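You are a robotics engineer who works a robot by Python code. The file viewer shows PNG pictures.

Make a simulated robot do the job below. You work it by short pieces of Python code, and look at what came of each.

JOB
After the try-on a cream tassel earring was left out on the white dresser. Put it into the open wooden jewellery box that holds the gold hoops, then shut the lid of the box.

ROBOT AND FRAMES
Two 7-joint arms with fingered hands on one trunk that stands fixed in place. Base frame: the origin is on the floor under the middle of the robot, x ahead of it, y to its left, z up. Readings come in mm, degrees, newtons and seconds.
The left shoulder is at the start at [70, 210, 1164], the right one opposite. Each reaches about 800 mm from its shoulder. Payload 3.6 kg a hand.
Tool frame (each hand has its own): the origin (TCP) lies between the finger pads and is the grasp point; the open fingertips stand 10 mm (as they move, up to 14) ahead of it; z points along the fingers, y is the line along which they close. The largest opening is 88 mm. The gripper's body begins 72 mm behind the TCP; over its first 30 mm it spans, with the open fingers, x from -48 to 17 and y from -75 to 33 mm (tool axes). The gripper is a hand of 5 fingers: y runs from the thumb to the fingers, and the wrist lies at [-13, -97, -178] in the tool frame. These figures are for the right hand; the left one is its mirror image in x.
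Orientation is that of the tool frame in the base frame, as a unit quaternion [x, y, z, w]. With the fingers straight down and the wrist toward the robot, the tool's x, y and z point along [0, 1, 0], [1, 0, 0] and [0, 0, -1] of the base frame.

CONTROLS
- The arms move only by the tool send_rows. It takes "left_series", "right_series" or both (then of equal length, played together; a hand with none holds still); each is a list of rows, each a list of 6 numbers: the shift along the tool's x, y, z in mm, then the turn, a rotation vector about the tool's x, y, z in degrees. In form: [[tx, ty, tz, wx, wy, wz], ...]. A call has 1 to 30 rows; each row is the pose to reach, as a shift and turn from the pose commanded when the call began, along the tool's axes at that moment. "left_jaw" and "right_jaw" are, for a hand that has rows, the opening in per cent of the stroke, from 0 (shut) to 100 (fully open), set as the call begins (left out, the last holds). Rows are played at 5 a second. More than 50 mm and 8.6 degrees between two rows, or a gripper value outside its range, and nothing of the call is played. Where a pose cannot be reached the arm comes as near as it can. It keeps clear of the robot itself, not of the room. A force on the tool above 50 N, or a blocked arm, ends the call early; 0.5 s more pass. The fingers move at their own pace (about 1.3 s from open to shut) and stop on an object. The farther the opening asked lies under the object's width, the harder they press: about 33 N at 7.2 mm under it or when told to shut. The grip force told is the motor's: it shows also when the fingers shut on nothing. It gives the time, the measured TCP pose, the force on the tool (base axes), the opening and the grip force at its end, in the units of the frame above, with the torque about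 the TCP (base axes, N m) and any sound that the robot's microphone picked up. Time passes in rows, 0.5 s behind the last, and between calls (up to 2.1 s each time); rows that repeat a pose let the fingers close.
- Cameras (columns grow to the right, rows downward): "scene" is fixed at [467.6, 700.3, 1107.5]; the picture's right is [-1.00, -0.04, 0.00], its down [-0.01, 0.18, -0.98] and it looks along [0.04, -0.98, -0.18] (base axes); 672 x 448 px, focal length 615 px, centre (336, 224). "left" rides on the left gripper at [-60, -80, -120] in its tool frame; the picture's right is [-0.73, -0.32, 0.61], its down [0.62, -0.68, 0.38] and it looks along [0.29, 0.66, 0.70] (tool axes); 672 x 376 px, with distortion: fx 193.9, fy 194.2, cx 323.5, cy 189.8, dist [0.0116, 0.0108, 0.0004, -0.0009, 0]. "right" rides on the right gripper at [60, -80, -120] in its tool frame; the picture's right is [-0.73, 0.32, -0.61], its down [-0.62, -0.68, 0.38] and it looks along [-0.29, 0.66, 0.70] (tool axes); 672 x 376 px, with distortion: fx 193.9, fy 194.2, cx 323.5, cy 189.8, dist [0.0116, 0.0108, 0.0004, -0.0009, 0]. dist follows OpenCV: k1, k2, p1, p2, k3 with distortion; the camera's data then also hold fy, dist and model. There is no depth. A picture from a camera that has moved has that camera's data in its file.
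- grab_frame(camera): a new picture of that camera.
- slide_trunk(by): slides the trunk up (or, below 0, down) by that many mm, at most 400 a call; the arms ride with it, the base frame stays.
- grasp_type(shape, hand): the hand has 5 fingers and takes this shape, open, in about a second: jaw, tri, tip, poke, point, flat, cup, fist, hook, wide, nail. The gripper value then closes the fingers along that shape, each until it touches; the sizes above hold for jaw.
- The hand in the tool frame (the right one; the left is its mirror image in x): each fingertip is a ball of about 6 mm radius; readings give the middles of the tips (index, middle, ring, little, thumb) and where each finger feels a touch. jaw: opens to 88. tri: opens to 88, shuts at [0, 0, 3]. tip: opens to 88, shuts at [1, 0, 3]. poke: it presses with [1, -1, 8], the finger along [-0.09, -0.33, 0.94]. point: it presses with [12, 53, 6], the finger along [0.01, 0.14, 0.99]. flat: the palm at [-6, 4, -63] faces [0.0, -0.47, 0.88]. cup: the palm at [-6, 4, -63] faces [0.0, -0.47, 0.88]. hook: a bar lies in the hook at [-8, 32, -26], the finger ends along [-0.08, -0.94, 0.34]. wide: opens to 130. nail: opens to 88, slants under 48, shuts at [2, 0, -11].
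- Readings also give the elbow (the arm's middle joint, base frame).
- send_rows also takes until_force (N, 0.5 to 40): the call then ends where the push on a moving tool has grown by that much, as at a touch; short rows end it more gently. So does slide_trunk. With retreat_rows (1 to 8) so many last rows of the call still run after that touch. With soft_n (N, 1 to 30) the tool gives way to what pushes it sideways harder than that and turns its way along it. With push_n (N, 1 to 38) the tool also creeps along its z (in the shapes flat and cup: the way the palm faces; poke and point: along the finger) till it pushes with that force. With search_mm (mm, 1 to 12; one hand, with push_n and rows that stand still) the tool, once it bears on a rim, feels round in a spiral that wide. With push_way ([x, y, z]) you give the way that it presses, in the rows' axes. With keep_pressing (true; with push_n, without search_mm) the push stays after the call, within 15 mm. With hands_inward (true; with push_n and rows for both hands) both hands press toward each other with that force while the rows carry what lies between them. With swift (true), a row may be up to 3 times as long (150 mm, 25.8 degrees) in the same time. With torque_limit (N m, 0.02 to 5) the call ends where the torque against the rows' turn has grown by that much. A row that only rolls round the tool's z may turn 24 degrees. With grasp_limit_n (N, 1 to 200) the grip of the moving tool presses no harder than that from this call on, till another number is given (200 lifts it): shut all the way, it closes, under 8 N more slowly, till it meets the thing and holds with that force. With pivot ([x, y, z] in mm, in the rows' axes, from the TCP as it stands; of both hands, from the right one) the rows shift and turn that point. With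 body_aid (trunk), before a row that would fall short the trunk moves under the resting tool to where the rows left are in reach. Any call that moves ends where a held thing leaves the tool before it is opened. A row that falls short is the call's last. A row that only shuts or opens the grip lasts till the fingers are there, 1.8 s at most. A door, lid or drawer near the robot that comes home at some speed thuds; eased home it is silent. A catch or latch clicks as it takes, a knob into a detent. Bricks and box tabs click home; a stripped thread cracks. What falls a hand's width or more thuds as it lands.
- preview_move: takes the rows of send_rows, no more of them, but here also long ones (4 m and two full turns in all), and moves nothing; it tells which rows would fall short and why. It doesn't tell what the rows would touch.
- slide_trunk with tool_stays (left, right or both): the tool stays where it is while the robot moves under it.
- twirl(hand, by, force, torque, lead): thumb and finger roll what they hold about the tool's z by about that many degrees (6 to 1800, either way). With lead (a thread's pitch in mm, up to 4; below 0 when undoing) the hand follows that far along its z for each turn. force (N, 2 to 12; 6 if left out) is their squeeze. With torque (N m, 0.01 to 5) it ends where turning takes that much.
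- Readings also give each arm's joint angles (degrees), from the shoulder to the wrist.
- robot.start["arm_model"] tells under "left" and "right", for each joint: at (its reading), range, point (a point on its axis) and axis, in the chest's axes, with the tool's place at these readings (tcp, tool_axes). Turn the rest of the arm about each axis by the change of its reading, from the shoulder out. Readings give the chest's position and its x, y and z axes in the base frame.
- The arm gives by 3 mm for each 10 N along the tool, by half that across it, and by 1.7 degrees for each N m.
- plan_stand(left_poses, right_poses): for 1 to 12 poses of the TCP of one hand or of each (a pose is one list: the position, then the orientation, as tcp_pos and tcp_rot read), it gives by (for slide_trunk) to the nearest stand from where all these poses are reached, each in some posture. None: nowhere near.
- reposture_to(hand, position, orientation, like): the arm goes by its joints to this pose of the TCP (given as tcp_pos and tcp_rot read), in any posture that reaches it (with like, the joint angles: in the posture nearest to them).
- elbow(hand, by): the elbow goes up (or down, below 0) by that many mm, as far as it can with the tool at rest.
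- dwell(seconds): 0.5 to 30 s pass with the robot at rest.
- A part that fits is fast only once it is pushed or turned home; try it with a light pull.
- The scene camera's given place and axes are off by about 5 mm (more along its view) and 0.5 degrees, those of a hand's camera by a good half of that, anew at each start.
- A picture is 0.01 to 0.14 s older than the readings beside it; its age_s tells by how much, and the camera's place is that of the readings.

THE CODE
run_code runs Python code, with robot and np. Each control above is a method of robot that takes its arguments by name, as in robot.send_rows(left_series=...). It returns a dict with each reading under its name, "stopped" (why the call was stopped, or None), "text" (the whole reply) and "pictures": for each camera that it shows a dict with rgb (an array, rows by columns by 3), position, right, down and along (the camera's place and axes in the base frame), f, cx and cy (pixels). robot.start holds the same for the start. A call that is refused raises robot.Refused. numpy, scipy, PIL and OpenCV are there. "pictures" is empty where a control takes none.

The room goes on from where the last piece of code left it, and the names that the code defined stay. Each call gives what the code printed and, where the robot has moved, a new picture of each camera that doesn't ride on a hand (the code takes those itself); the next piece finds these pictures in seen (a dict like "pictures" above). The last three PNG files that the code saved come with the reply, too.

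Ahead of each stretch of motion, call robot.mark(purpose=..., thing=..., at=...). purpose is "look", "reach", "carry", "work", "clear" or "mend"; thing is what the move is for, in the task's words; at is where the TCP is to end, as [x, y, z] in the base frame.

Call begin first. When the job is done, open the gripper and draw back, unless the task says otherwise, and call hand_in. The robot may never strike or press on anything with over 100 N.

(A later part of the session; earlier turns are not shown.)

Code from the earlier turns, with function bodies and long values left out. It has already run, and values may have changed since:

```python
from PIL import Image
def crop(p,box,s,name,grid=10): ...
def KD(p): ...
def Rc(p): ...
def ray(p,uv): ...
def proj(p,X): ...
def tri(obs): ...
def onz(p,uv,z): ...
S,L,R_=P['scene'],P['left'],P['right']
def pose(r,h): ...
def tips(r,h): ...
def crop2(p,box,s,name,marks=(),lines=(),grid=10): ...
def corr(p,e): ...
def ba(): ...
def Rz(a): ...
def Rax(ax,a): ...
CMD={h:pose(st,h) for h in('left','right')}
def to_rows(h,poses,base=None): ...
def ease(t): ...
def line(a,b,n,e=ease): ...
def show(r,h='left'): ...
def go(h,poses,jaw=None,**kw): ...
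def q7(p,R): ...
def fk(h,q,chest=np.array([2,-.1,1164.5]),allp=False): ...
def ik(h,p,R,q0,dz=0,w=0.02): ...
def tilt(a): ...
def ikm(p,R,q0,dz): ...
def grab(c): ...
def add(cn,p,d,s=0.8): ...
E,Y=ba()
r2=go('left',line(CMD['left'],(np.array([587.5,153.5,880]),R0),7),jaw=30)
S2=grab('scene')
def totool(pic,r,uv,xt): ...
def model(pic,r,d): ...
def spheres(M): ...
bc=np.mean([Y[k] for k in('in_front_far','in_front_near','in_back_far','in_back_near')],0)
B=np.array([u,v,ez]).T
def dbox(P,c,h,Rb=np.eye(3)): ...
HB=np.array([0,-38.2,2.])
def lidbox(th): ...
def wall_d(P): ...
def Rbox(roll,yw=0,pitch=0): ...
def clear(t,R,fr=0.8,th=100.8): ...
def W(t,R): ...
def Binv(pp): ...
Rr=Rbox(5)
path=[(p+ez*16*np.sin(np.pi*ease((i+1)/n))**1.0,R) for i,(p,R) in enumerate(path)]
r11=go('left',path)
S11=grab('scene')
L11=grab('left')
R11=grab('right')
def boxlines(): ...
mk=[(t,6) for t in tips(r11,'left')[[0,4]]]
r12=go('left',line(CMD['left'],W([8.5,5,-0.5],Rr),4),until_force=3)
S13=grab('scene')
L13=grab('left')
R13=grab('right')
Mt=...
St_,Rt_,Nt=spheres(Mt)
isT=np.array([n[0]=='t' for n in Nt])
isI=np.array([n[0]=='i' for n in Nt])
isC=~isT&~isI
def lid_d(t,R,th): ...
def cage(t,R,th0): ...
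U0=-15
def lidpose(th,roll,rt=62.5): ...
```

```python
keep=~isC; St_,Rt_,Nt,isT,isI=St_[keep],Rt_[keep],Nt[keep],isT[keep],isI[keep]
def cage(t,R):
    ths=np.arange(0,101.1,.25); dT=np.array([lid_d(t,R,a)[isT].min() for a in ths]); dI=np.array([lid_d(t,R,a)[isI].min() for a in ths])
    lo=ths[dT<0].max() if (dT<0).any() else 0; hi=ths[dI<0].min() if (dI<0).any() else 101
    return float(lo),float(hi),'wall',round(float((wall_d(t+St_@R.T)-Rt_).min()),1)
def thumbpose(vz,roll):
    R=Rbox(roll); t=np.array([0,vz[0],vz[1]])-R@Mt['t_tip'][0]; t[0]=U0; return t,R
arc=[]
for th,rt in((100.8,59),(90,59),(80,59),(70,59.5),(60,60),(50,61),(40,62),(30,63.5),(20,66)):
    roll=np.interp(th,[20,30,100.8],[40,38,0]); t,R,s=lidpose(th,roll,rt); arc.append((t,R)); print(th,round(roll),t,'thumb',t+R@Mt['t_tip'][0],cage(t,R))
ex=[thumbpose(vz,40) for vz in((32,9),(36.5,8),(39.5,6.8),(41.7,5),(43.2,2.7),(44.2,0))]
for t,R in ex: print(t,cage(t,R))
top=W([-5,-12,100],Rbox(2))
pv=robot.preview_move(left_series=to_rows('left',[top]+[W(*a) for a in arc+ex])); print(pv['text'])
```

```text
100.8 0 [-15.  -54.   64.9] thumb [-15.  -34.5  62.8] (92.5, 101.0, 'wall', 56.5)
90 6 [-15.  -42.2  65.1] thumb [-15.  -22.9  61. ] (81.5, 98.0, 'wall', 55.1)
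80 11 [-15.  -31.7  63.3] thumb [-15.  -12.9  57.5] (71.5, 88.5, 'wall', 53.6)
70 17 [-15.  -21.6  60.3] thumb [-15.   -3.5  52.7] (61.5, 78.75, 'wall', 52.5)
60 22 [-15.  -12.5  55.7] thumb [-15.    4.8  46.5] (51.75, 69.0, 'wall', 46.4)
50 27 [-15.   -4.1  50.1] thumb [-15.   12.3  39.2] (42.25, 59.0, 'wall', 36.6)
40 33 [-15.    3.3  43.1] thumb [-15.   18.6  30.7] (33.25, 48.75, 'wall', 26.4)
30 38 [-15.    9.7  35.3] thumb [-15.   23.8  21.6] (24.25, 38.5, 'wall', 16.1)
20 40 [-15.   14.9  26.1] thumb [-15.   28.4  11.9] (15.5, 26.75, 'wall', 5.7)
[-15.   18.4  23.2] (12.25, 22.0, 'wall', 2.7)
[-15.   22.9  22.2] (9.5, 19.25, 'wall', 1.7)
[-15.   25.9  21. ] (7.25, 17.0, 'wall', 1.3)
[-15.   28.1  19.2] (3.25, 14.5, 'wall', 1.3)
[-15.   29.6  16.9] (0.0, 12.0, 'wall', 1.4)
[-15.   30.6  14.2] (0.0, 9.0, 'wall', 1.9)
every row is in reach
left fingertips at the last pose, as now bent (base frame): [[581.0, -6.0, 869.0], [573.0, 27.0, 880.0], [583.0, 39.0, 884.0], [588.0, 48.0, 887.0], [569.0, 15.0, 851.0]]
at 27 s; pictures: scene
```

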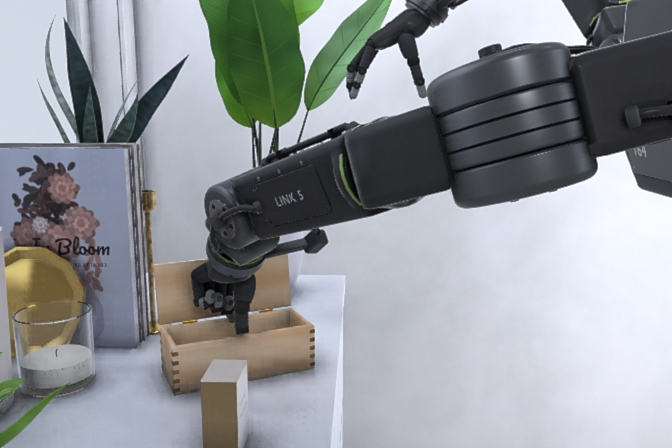

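```python
robot.mark(purpose='reach',thing='lid of the jewellery box',at=[round(float(x),1) for x in W(*arc[0])[0]])
t0,_=Binv(CMD['left'])
cp=np.array([t0,[8,9,60],[0,-5,104],[-13,-46,100.]])
def bez(cp,s): return (1-s)**3*cp[0]+3*s*(1-s)**2*cp[1]+3*s*s*(1-s)*cp[2]+s**3*cp[3]
n=9; path=[]
for i in range(1,n+1):
    s=ease(i/n); t=bez(cp,s); R=Rbox(5*(1-s)); path.append(W(t,R)); print(t,round(clear(t,R,0.75).min(),1))
r14=go('left',path)
if not r14['stopped']:
    r=robot.grasp_type(shape='jaw',hand='left'); show(r)
    r15=go('left',line(CMD['left'],W(*arc[0]),6),jaw=29)
    S15=grab('scene'); L15=grab('left'); R15=grab('right')
    print(Binv(pose(r15,'left'))[0],(tips(r15,'left')-bc)@B)
    mk=[(t,6) for t in tips(r15,'left')]
    crop2(corr(S15,E['scene']),(140,190,330,380),6,'a.png',mk)
    crop2(corr(L15,E['left']),(250,90,560,376),4,'b.png',mk,boxlines(),grid=20)
    crop2(corr(R15,E['right']),(150,75,280,200),8,'c.png',mk)
```

```text
[8.4 5.3 5.7] 5.6
[ 8.   5.6 21.6] 8.6
[ 6.6  4.3 42.7] 10.8
[ 4.1 -0.  64.3] 16.4
[ 0.5 -8.1 82.2] 21.4
[ -3.9 -19.4  94. ] 26.8
[ -8.3 -31.7  99.3] 29.7
[-11.7 -41.9 100.2] 30.3
[-13. -46. 100.] 30.1
time_s: 29.8
left_tcp_pos: [620.9, -66.5, 938.5]
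left_tcp_rot: [0.969, 0.245, 0.001, 0.001]
left_ft_force: [-0.3, -0.2, 0.6]
left_torque: [0.01, 0.01, -0.01]
left_opening: 17.4
left_finger_force: 0.1
left_shape: nail
left_fingertips: [[-1.8, 13.7, -9.9], [7.4, -4.2, -40.2], [20.4, -5.9, -45.8], [30.2, -7.3, -52.2], [-1.7, -15.9, -12.0]]
left_joint angles: [88.5, 9.4, -96.5, 60.6, 100.5, -47.0, -14.2]
left_elbow: [378.7, 232.0, 1149.3]
right_tcp_pos: [423.4, -213.1, 1123.7]
right_tcp_rot: [0.707, 0.707, 0.0, -0.001]
right_ft_force: [0.5, -0.1, 0.6]
right_torque: [-0.02, -0.01, 0.02]
right_opening: 87.9
right_finger_force: 0.0
right_shape: jaw
right_fingertips: [[4.4, 49.1, 1.2], [-9.0, 49.5, 2.8], [-23.2, 50.3, 0.3], [-35.5, 48.0, -16.2], [0.2, -50.0, 1.4]]
right_joint angles: [-6.8, 132.8, 25.9, 133.5, -83.7, 51.6, -113.1]
right_elbow: [121.7, -425.9, 1373.2]
left joints allow a turn about the tool's z of: [30.0, -110.0]
trunk travel left (down, up): [-697.0, 243.0]
chest position: [2.8, -2.1, 1161.2]
chest axes: [[1.0, 0.0, -0.0028], [0.0, 1.0, 0.0009], [0.0028, -0.0009, 1.0]]
t 30.7 stopped None
   left_tcp_pos [621.0, -66.4, 938.4]
   left_tcp_rot [0.969, 0.245, 0.001, 0.001]
   left_ft_force [0.1, 1.0, -0.3]
   left_torque [-0.04, 0.0, 0.01]
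   left_opening 80.1
   left_finger_force 0.0
   left_shape jaw
   left_fingertips [[-4.6, 49.4, 2.1], [8.5, 44.0, 4.8], [23.0, 42.9, 2.0], [37.0, 42.0, -13.1], [-1.0, -49.0, 2.6]]
   left_joint angles [88.5, 9.4, -96.5, 60.6, 100.5, -47.0, -14.3]
   left_elbow [378.7, 232.0, 1149.3]
   chest position [2.9, -2.1, 1161.2]
time_s: 32.5
left_tcp_pos: [620.6, -77.1, 902.7]
left_tcp_rot: [0.969, 0.245, 0.0, 0.001]
left_ft_force: [0.1, 0.3, 0.2]
left_torque: [0.02, -0.01, -0.02]
left_opening: 26.3
left_finger_force: 0.1
left_shape: jaw
left_fingertips: [[-5.4, 19.3, 3.1], [9.3, 18.5, 3.8], [23.5, 18.8, -0.3], [35.7, 20.8, -10.2], [-0.1, -18.0, 1.8]]
left_joint angles: [84.7, 6.6, -97.9, 56.3, 100.2, -43.9, -16.6]
left_elbow: [378.4, 217.6, 1131.6]
right_tcp_pos: [422.3, -214.8, 1123.0]
right_tcp_rot: [0.707, 0.707, 0.0, -0.001]
right_ft_force: [-0.2, 0.5, -0.1]
right_torque: [0.0, 0.0, 0.01]
right_opening: 87.9
right_finger_force: 0.2
right_shape: jaw
right_fingertips: [[4.4, 49.1, 1.2], [-9.0, 49.5, 2.8], [-23.2, 50.3, 0.3], [-35.5, 48.0, -16.2], [0.2, -50.0, 1.4]]
right_joint angles: [-7.1, 132.8, 25.7, 133.8, -84.4, 51.2, -112.5]
right_elbow: [122.6, -426.8, 1373.4]
left joints allow a turn about the tool's z of: [30.0, -100.0]
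trunk travel left (down, up): [-697.0, 243.0]
chest position: [3.6, -1.1, 1163.7]
chest axes: [[1.0, 0.0, -0.0028], [0.0, 1.0, 0.001], [0.0028, -0.001, 1.0]]
[-15.  -54.1  63.8] [[-20.4 -73.4  60.8]
 [ -5.7 -72.6  60. ]
 [  8.5 -72.8  64.1]
 [ 20.7 -74.8  74. ]
 [-15.1 -36.1  62. ]]
at 33 s; pictures: scene, a.png, b.png, c.png
```

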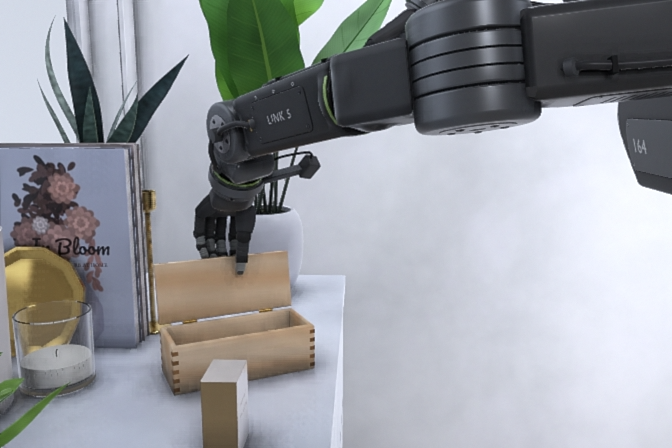

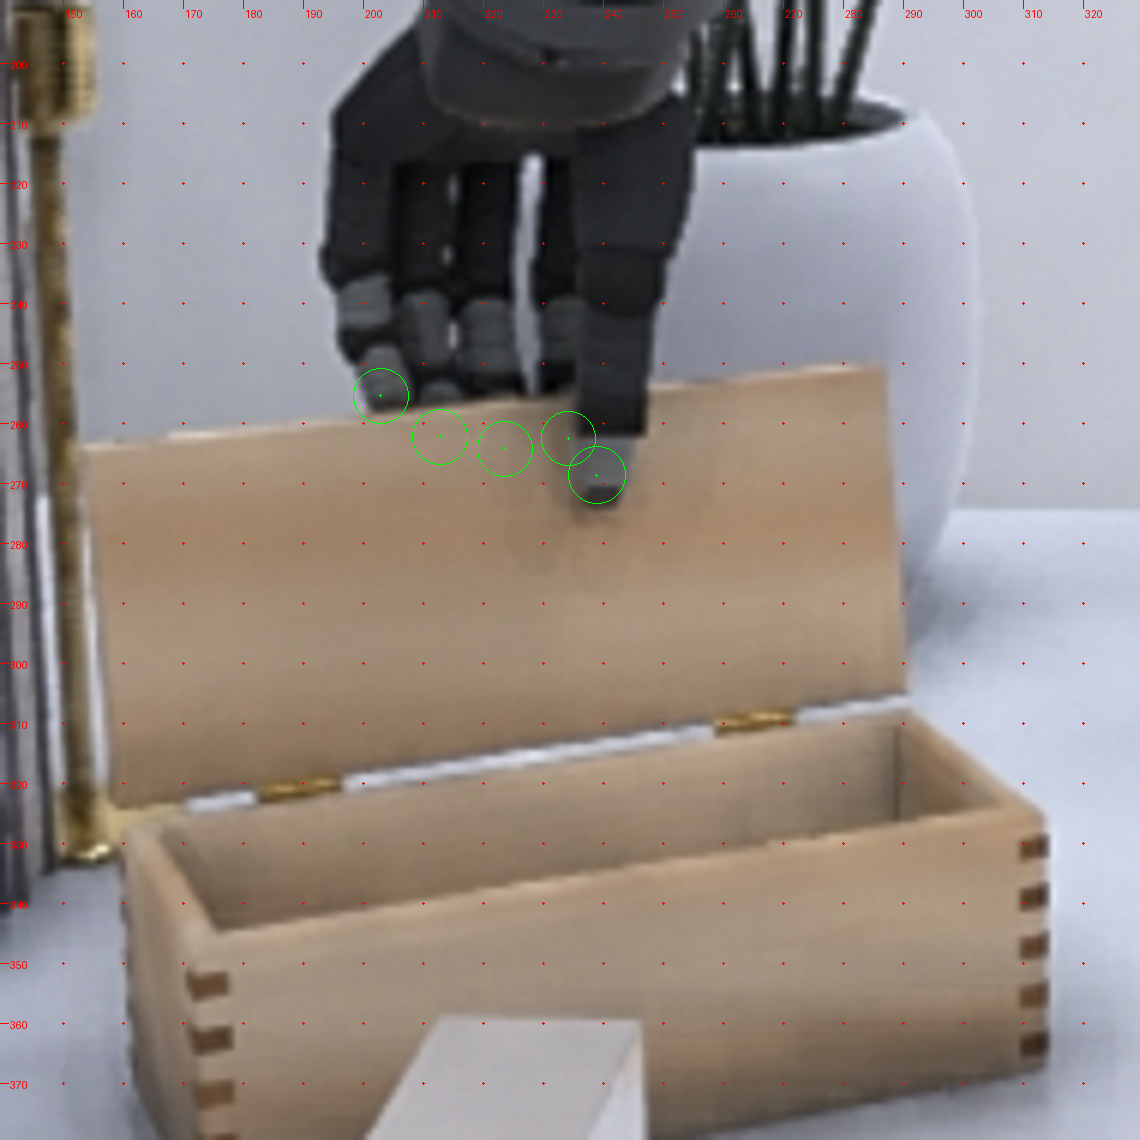

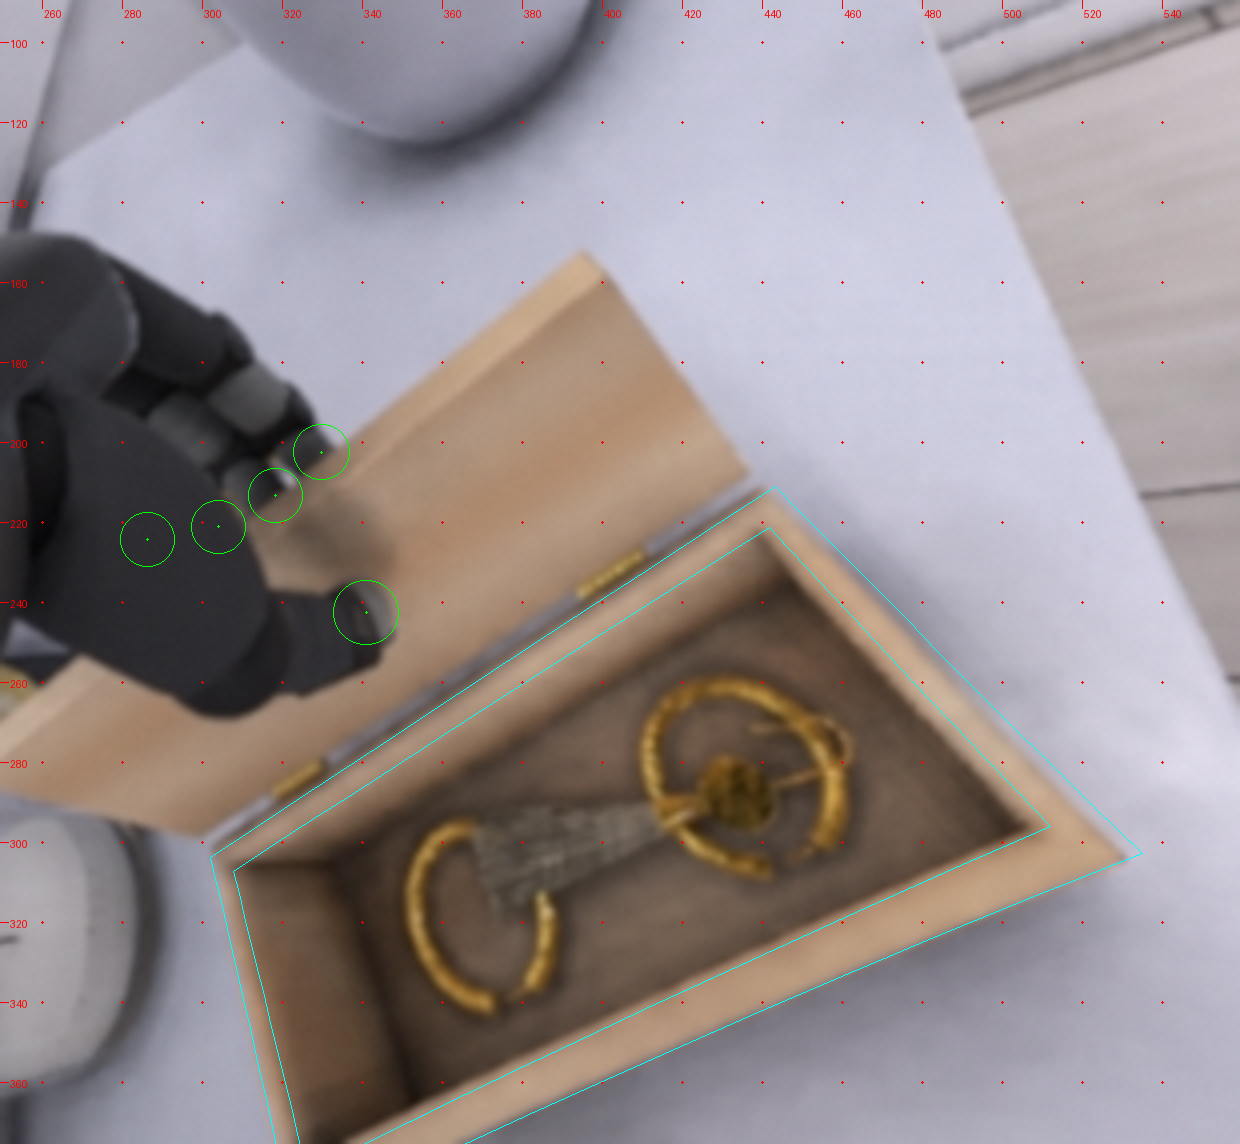

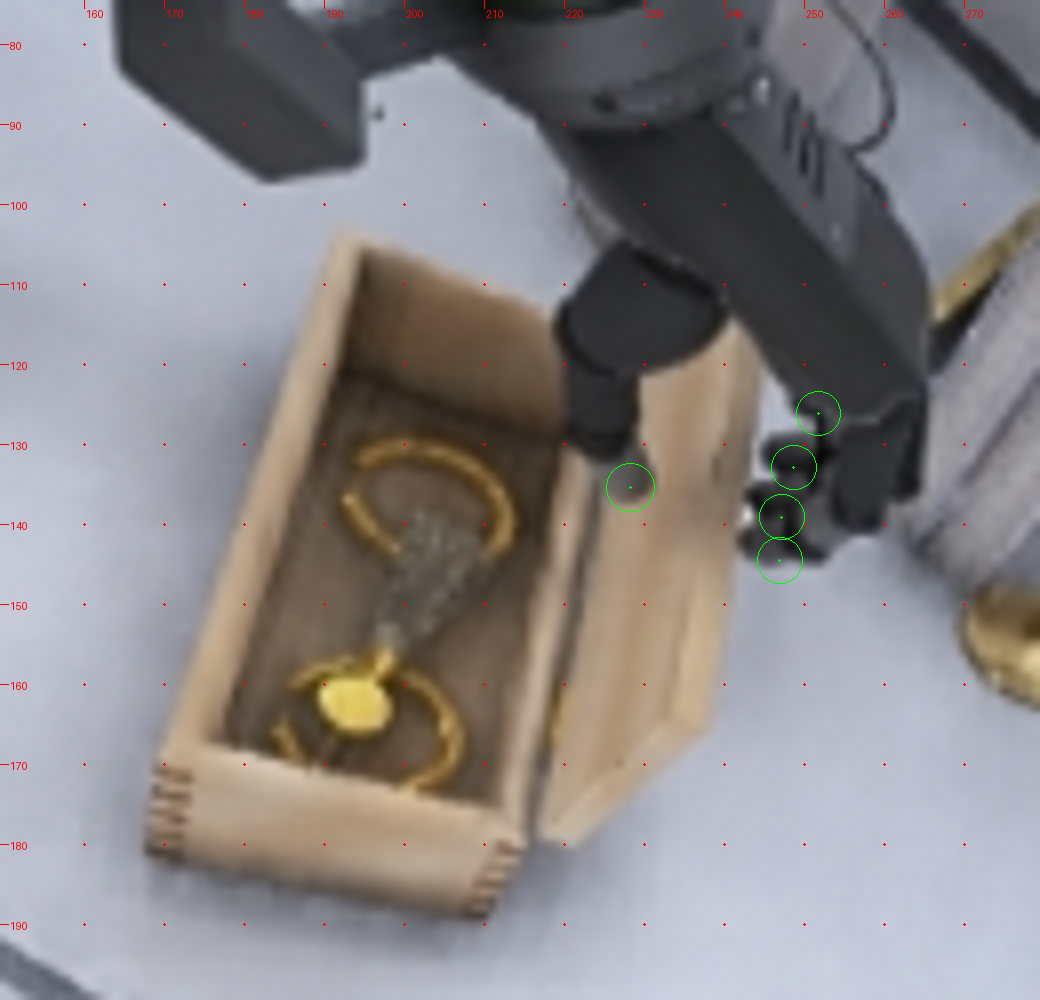

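```python
from scipy.interpolate import CubicSpline
ths=np.array([100.8,90,80,70,60,50,40,30,20]); T=np.array([a[0] for a in arc]); cs=CubicSpline(-ths,T)
n=20; path=[]
for i in range(1,n+1):
    s=i/n; s=0.5*s+0.5*ease(s); th=100.8+(20-100.8)*s
    path.append(W(cs(-th),Rbox(np.interp(th,[20,30,100.8],[40,38,0]))))
robot.mark(purpose='work',thing='lid of the jewellery box',at=[round(float(x),1) for x in W(*ex[-1])[0]])
r16=go('left',path,until_force=5)
S16=grab('scene'); L16=grab('left'); R16=grab('right')
print(Binv(pose(r16,'left'))[0],(tips(r16,'left')-bc)@B)
mk=[(t,6) for t in tips(r16,'left')]
def lidlines(th):
    c,h,Rl=lidbox(th); q=[bc+B@(c+Rl@(h*np.array([a,b,-1]))) for a,b in((1,-1),(1,1),(-1,1),(-1,-1))]
    return [np.concatenate([np.linspace(q[i],q[i+1],12) for i in range(3)])]
crop2(corr(S16,E['scene']),(140,240,330,405),6,'a.png',mk)
crop2(corr(L16,E['left']),(230,70,540,340),4,'b.png',mk,boxlines()[:1]+lidlines(15),grid=20)
crop2(corr(R16,E['right']),(140,75,270,200),8,'c.png',mk,lidlines(15))
```

```text
time_s: 37.5
left_tcp_pos: [587.4, -14.8, 863.6]
left_tcp_rot: [0.912, 0.231, 0.083, 0.328]
left_ft_force: [-0.6, 0.0, 0.3]
left_torque: [-0.03, 0.0, -0.04]
left_opening: 26.2
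left_finger_force: 0.0
left_shape: jaw
left_fingertips: [[-5.4, 19.3, 3.1], [9.5, 19.0, 2.6], [23.5, 18.8, -0.3], [35.7, 20.8, -10.2], [-0.5, -19.3, 1.9]]
left_joint angles: [46.3, 29.4, -63.2, 80.5, 115.7, -20.0, -65.5]
left_elbow: [282.2, 337.9, 979.9]
right_tcp_pos: [422.9, -214.1, 1122.9]
right_tcp_rot: [0.707, 0.707, 0.0, -0.001]
right_ft_force: [-0.6, 0.1, 0.3]
right_torque: [-0.02, 0.0, 0.0]
right_opening: 87.9
right_finger_force: 0.0
right_shape: jaw
right_fingertips: [[4.4, 49.1, 1.2], [-9.0, 49.5, 2.8], [-23.2, 50.3, 0.3], [-35.5, 48.0, -16.2], [0.2, -50.0, 1.4]]
right_joint angles: [-7.1, 132.8, 25.7, 133.7, -84.2, 51.3, -112.7]
right_elbow: [122.6, -426.8, 1373.4]
left joints allow a turn about the tool's z of: [140.0, -10.0]
trunk travel left (down, up): [-697.0, 243.0]
chest position: [2.9, -0.7, 1162.5]
chest axes: [[1.0, 0.0, -0.0024], [0.0, 1.0, 0.0004], [0.0024, -0.0004, 1.0]]
[-14.6  16.5  24.7] [[-20.   -0.3  34.6]
 [ -5.1   0.3  34.8]
 [  8.9   2.3  36.9]
 [ 21.1   7.   45.8]
 [-15.1  30.2  11. ]]
at 38 s; pictures: scene, a.png, b.png, c.png
```

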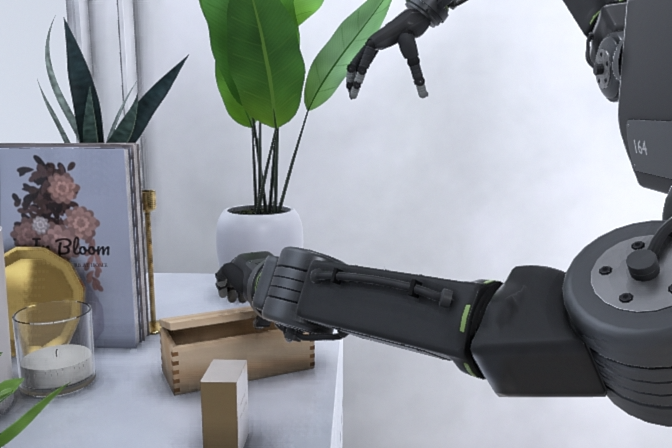

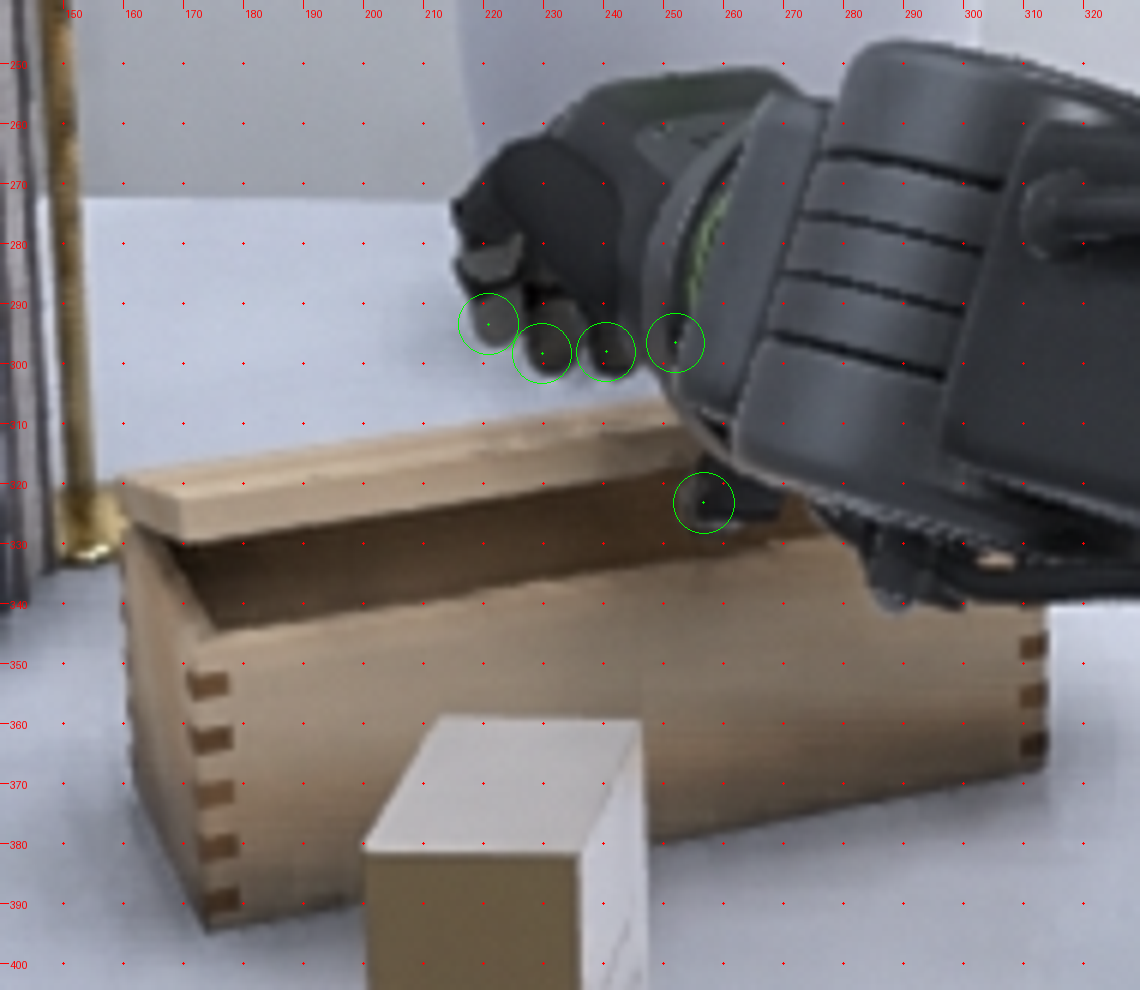

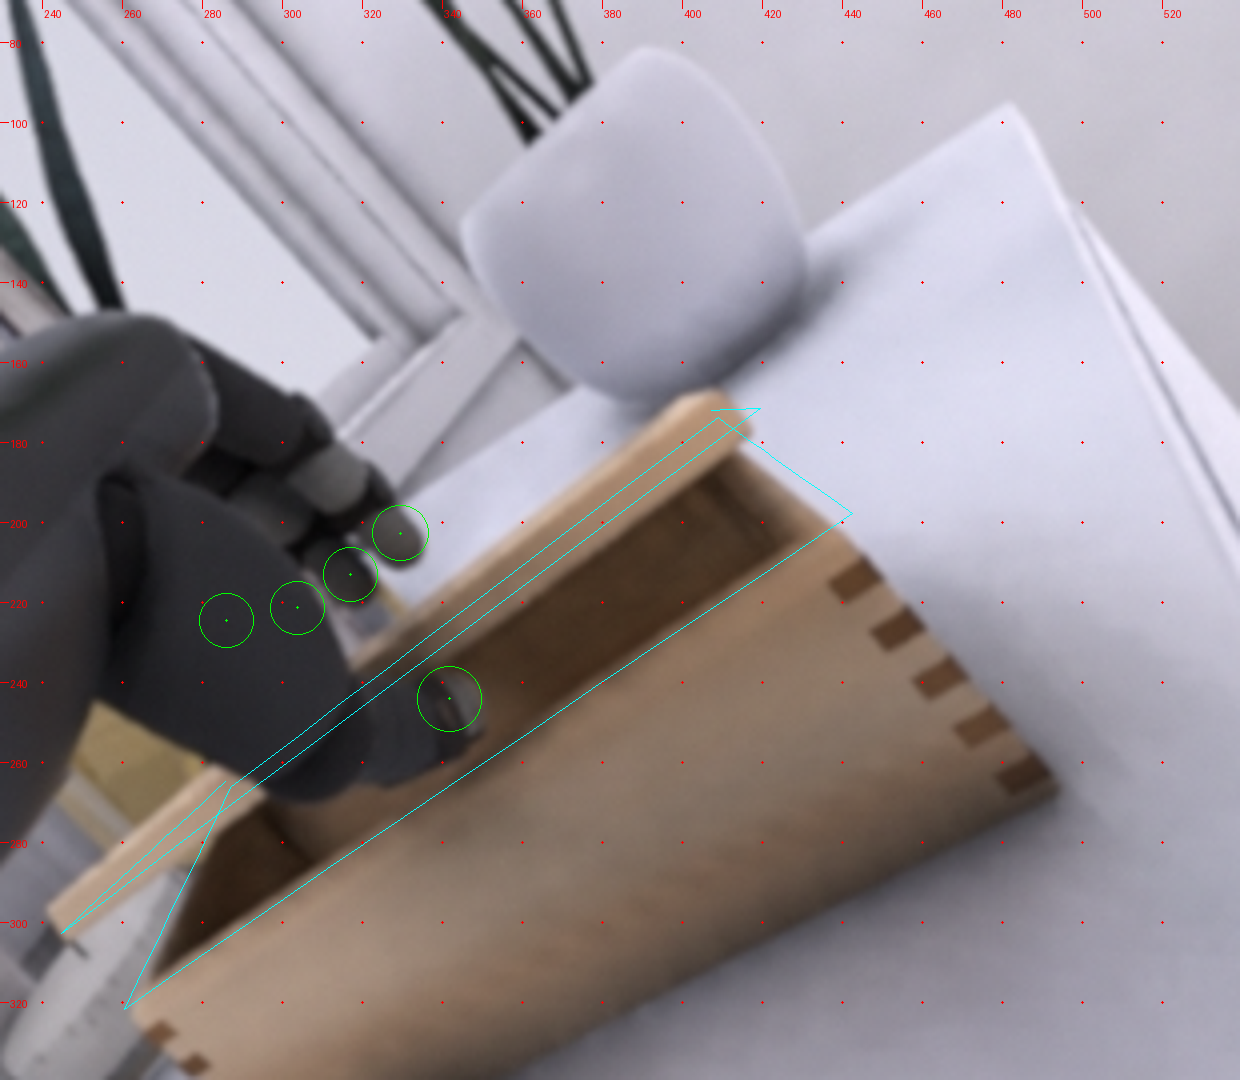

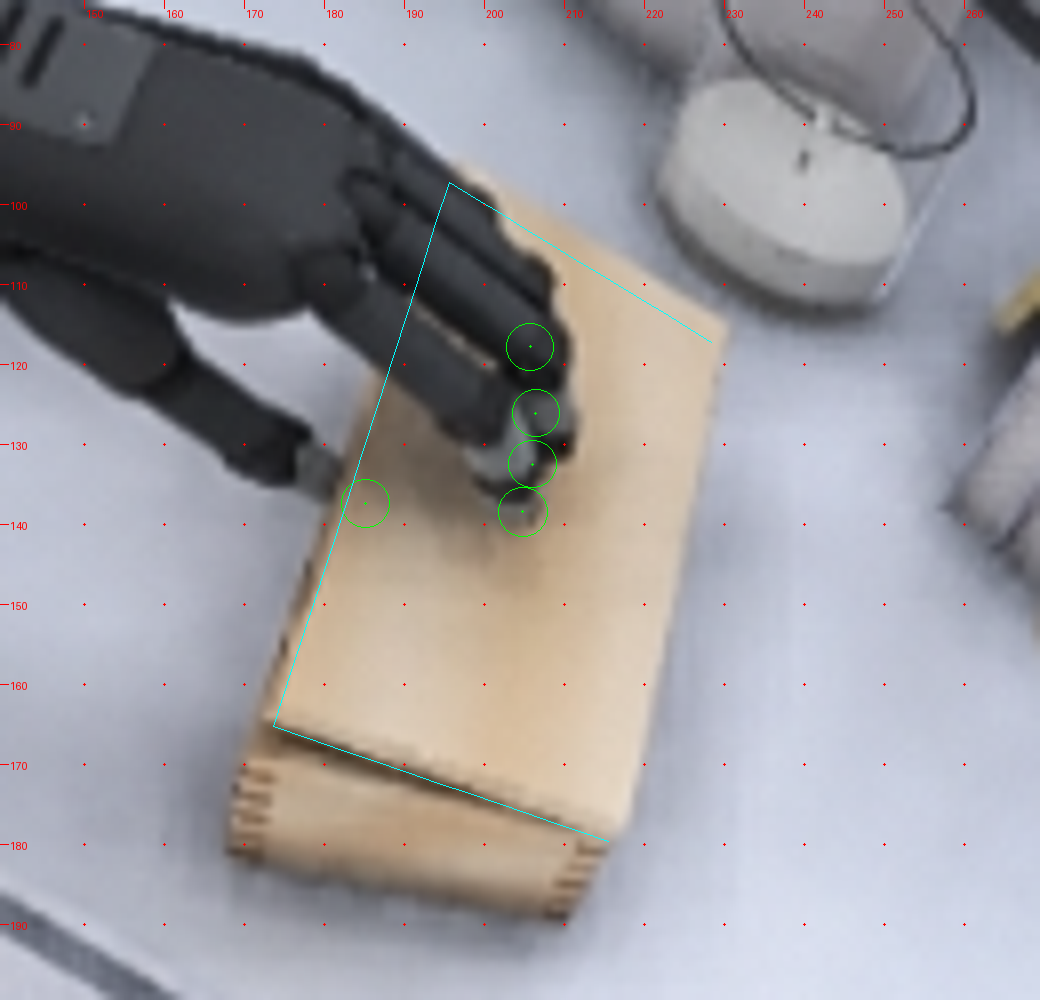

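```python
way=[(31.5,10.2),(34,8.8),(36.5,7.9),(38.4,7.2),(39.9,6.3),(41,5.3),(41.9,4.2),(42.6,3),(43.2,1.8),(43.9,0.6),(45,-0.4),(46.5,-1)]
path=[W(*thumbpose((a-1.3,b+0.5),40)) for a,b in way]
r17=go('left',path,until_force=4)
S17=grab('scene'); L17=grab('left'); R17=grab('right')
print(Binv(pose(r17,'left'))[0],(tips(r17,'left')-bc)@B)
crop(S17,(140,240,330,405),6,'a.png')
crop(L17,(230,70,540,340),4,'b.png',grid=20)
crop(R17,(140,75,270,200),8,'c.png')
```

```text
time_s: 40.5
left_tcp_pos: [579.3, -1.2, 851.8]
left_tcp_rot: [0.912, 0.231, 0.083, 0.328]
left_ft_force: [0.3, 0.5, -1.1]
left_torque: [0.02, 0.0, -0.02]
left_opening: 26.2
left_finger_force: 0.1
left_shape: jaw
left_fingertips: [[-5.4, 19.3, 3.1], [9.5, 19.0, 2.6], [23.5, 18.8, -0.3], [35.7, 20.8, -10.2], [-0.5, -19.3, 1.9]]
left_joint angles: [43.0, 30.8, -60.6, 81.5, 116.6, -21.3, -68.5]
left_elbow: [269.1, 343.3, 972.3]
right_tcp_pos: [422.9, -214.1, 1122.9]
right_tcp_rot: [0.707, 0.707, 0.0, -0.001]
right_ft_force: [0.6, 0.0, -0.2]
right_torque: [0.01, 0.03, 0.01]
right_opening: 87.9
right_finger_force: 0.1
right_shape: jaw
right_fingertips: [[4.4, 49.1, 1.2], [-9.0, 49.5, 2.8], [-23.2, 50.3, 0.3], [-35.5, 48.0, -16.2], [0.2, -50.0, 1.4]]
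right_joint angles: [-7.1, 132.8, 25.7, 133.6, -84.2, 51.3, -112.7]
right_elbow: [122.6, -426.8, 1373.4]
left joints allow a turn about the tool's z of: [140.0, -10.0]
trunk travel left (down, up): [-697.0, 243.0]
chest position: [2.8, -0.7, 1162.5]
chest axes: [[1.0, 0.0, -0.0023], [0.0, 1.0, 0.0004], [0.0023, -0.0004, 1.0]]
heard: thud
[-15.3  32.4  12.9] [[-20.7  15.5  22.8]
 [ -5.8  16.1  23. ]
 [  8.2  18.1  25.1]
 [ 20.4  22.9  34. ]
 [-15.8  46.   -0.8]]
at 40 s; pictures: scene, a.png, b.png, c.png
```

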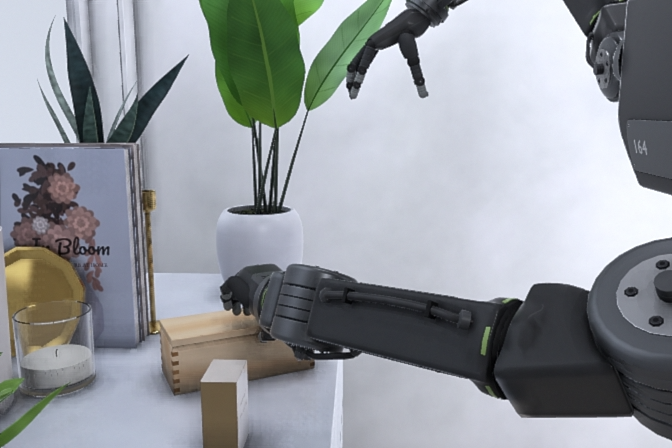

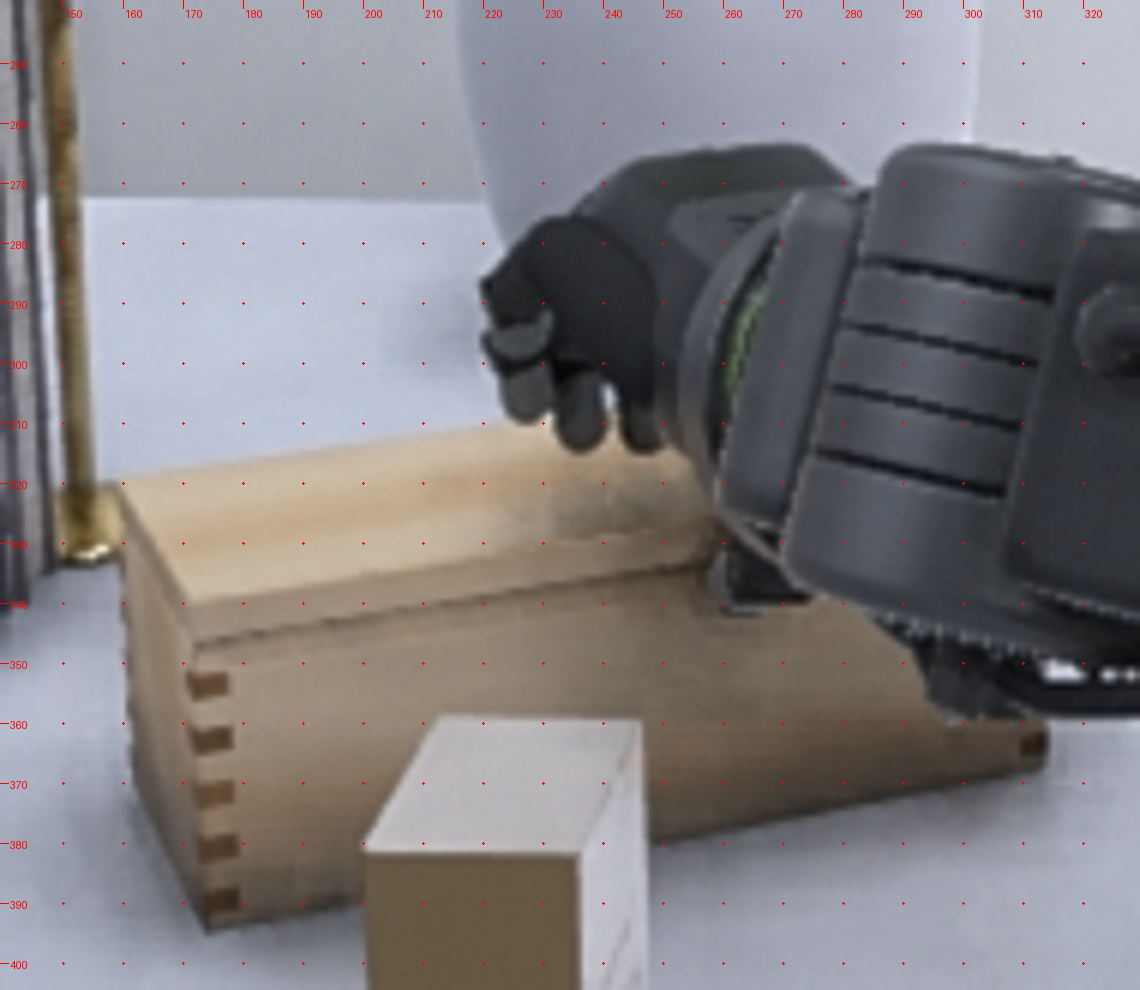

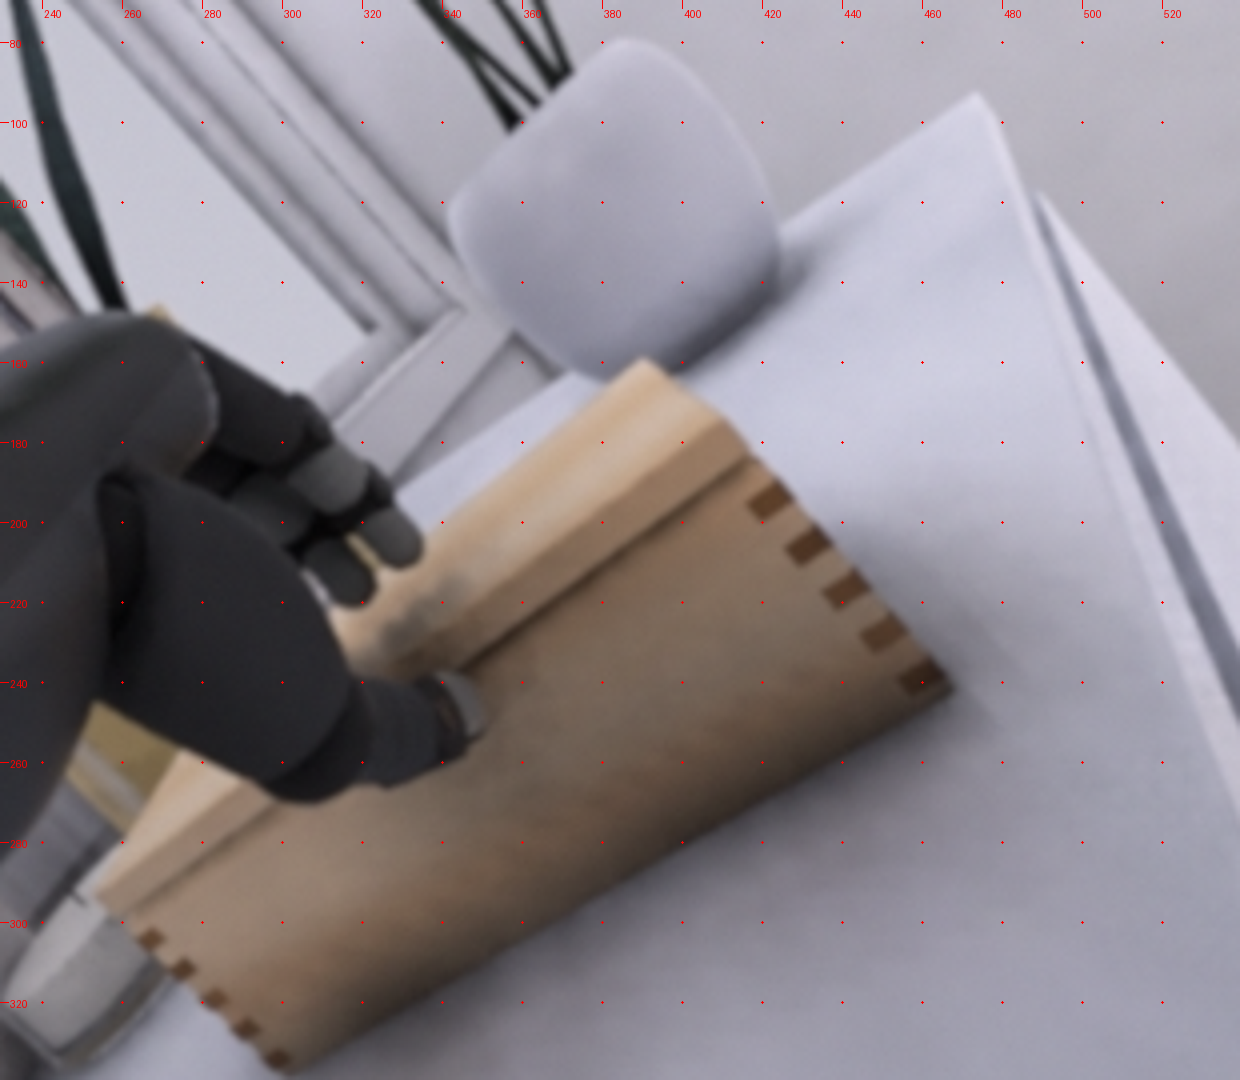

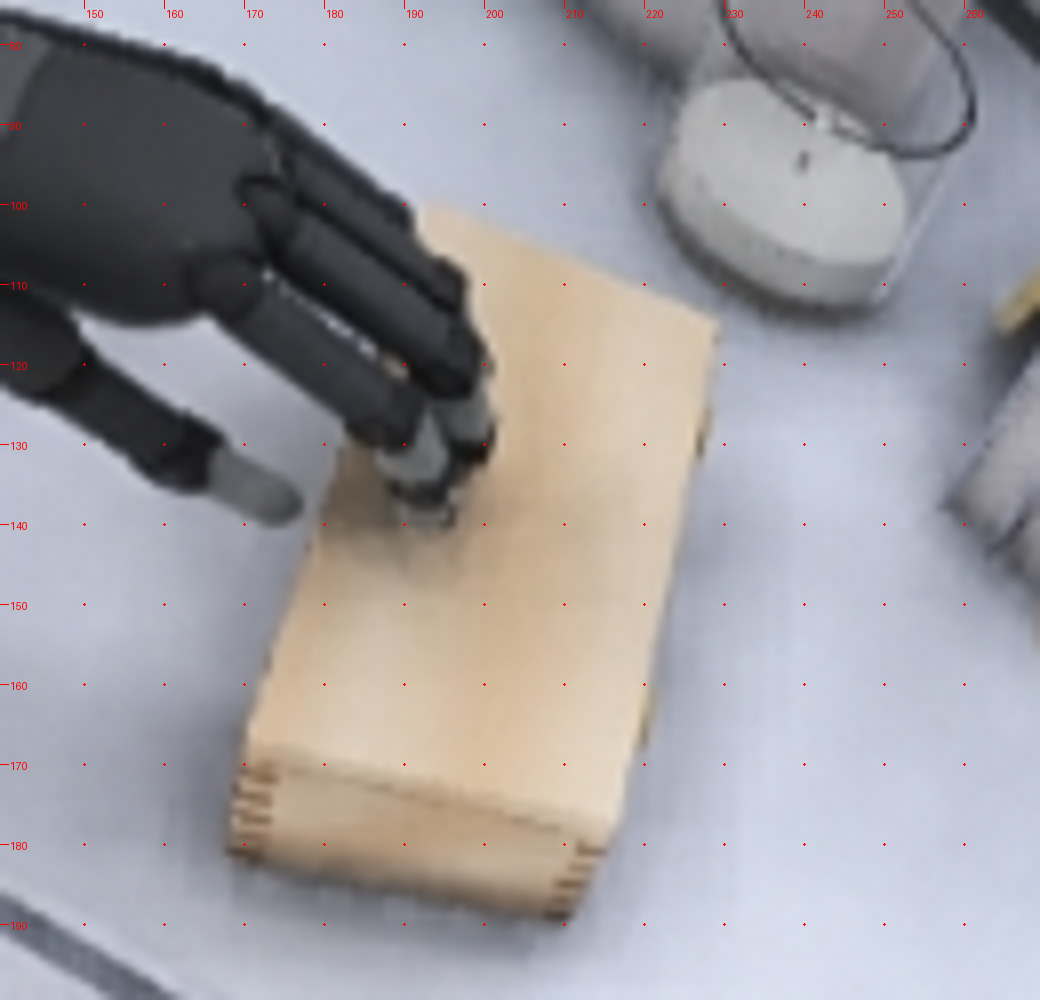

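```python
t0,Rn=Binv(CMD['left'])
cp=np.array([t0,t0+[0,25,35],[-30,85,110],[-60,115,150.]])
n=10; path=[W(bez(cp,ease(i/n)),Rbox(40-15*ease(i/n),yw=15*ease(i/n))) for i in range(1,n+1)]
pv=robot.preview_move(left_series=to_rows('left',path)); print(pv['text'])
if 'every row is in reach' in pv['text']:
    robot.mark(purpose='clear',thing='lid of the jewellery box',at=[round(float(x),1) for x in path[-1][0]])
    r18=go('left',path,jaw=100)
    S18=grab('scene'); L18=grab('left'); R18=grab('right')
    a=np.hstack([S['rgb'][130:448,0:360],S18['rgb'][130:448,0:360]]); Image.fromarray(a).resize((1440,636),Image.LANCZOS).save('a.png')
    Image.fromarray(L18['rgb']).resize((1344,752),Image.LANCZOS).save('b.png')
    Image.fromarray(R18['rgb']).resize((1344,752),Image.LANCZOS).save('c.png')
```

```text
every row is in reach
left fingertips at the last pose, as now bent (base frame): [[510.0, 34.0, 993.0], [520.0, 44.0, 993.0], [530.0, 55.0, 996.0], [537.0, 65.0, 1006.0], [490.0, 63.0, 978.0]]
time_s: 43.0
left_tcp_pos: [500.3, 49.9, 988.6]
left_tcp_rot: [0.907, 0.36, 0.08, 0.202]
left_ft_force: [0.3, 0.3, -0.2]
left_torque: [-0.01, -0.03, -0.04]
left_opening: 86.9
left_finger_force: 0.2
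left_shape: jaw
left_fingertips: [[-5.5, 48.4, 2.9], [8.6, 50.5, 4.0], [23.3, 50.4, 0.8], [35.9, 46.6, -15.7], [0.2, -49.7, 2.0]]
left_joint angles: [127.8, 34.8, -147.3, 124.2, 159.9, 23.4, -45.2]
left_elbow: [293.0, 372.3, 1301.9]
right_tcp_pos: [422.9, -214.1, 1122.8]
right_tcp_rot: [0.707, 0.707, -0.001, -0.002]
right_ft_force: [-0.3, -0.3, 0.6]
right_torque: [0.01, -0.04, -0.05]
right_opening: 87.9
right_finger_force: 0.0
right_shape: jaw
right_fingertips: [[4.4, 49.1, 1.2], [-9.0, 49.5, 2.8], [-23.2, 50.3, 0.3], [-35.5, 48.0, -16.2], [0.2, -50.0, 1.4]]
right_joint angles: [-7.0, 132.8, 25.9, 133.4, -83.8, 51.4, -113.0]
right_elbow: [124.0, -424.3, 1372.2]
left joints allow a turn about the tool's z of: [190.0, 0.0]
trunk travel left (down, up): [-697.0, 243.0]
chest position: [1.5, -1.2, 1162.8]
chest axes: [[1.0, 0.0, -0.0022], [0.0, 1.0, 0.0004], [0.0022, -0.0004, 1.0]]
at 43 s; pictures: scene, a.png, b.png, c.png
```

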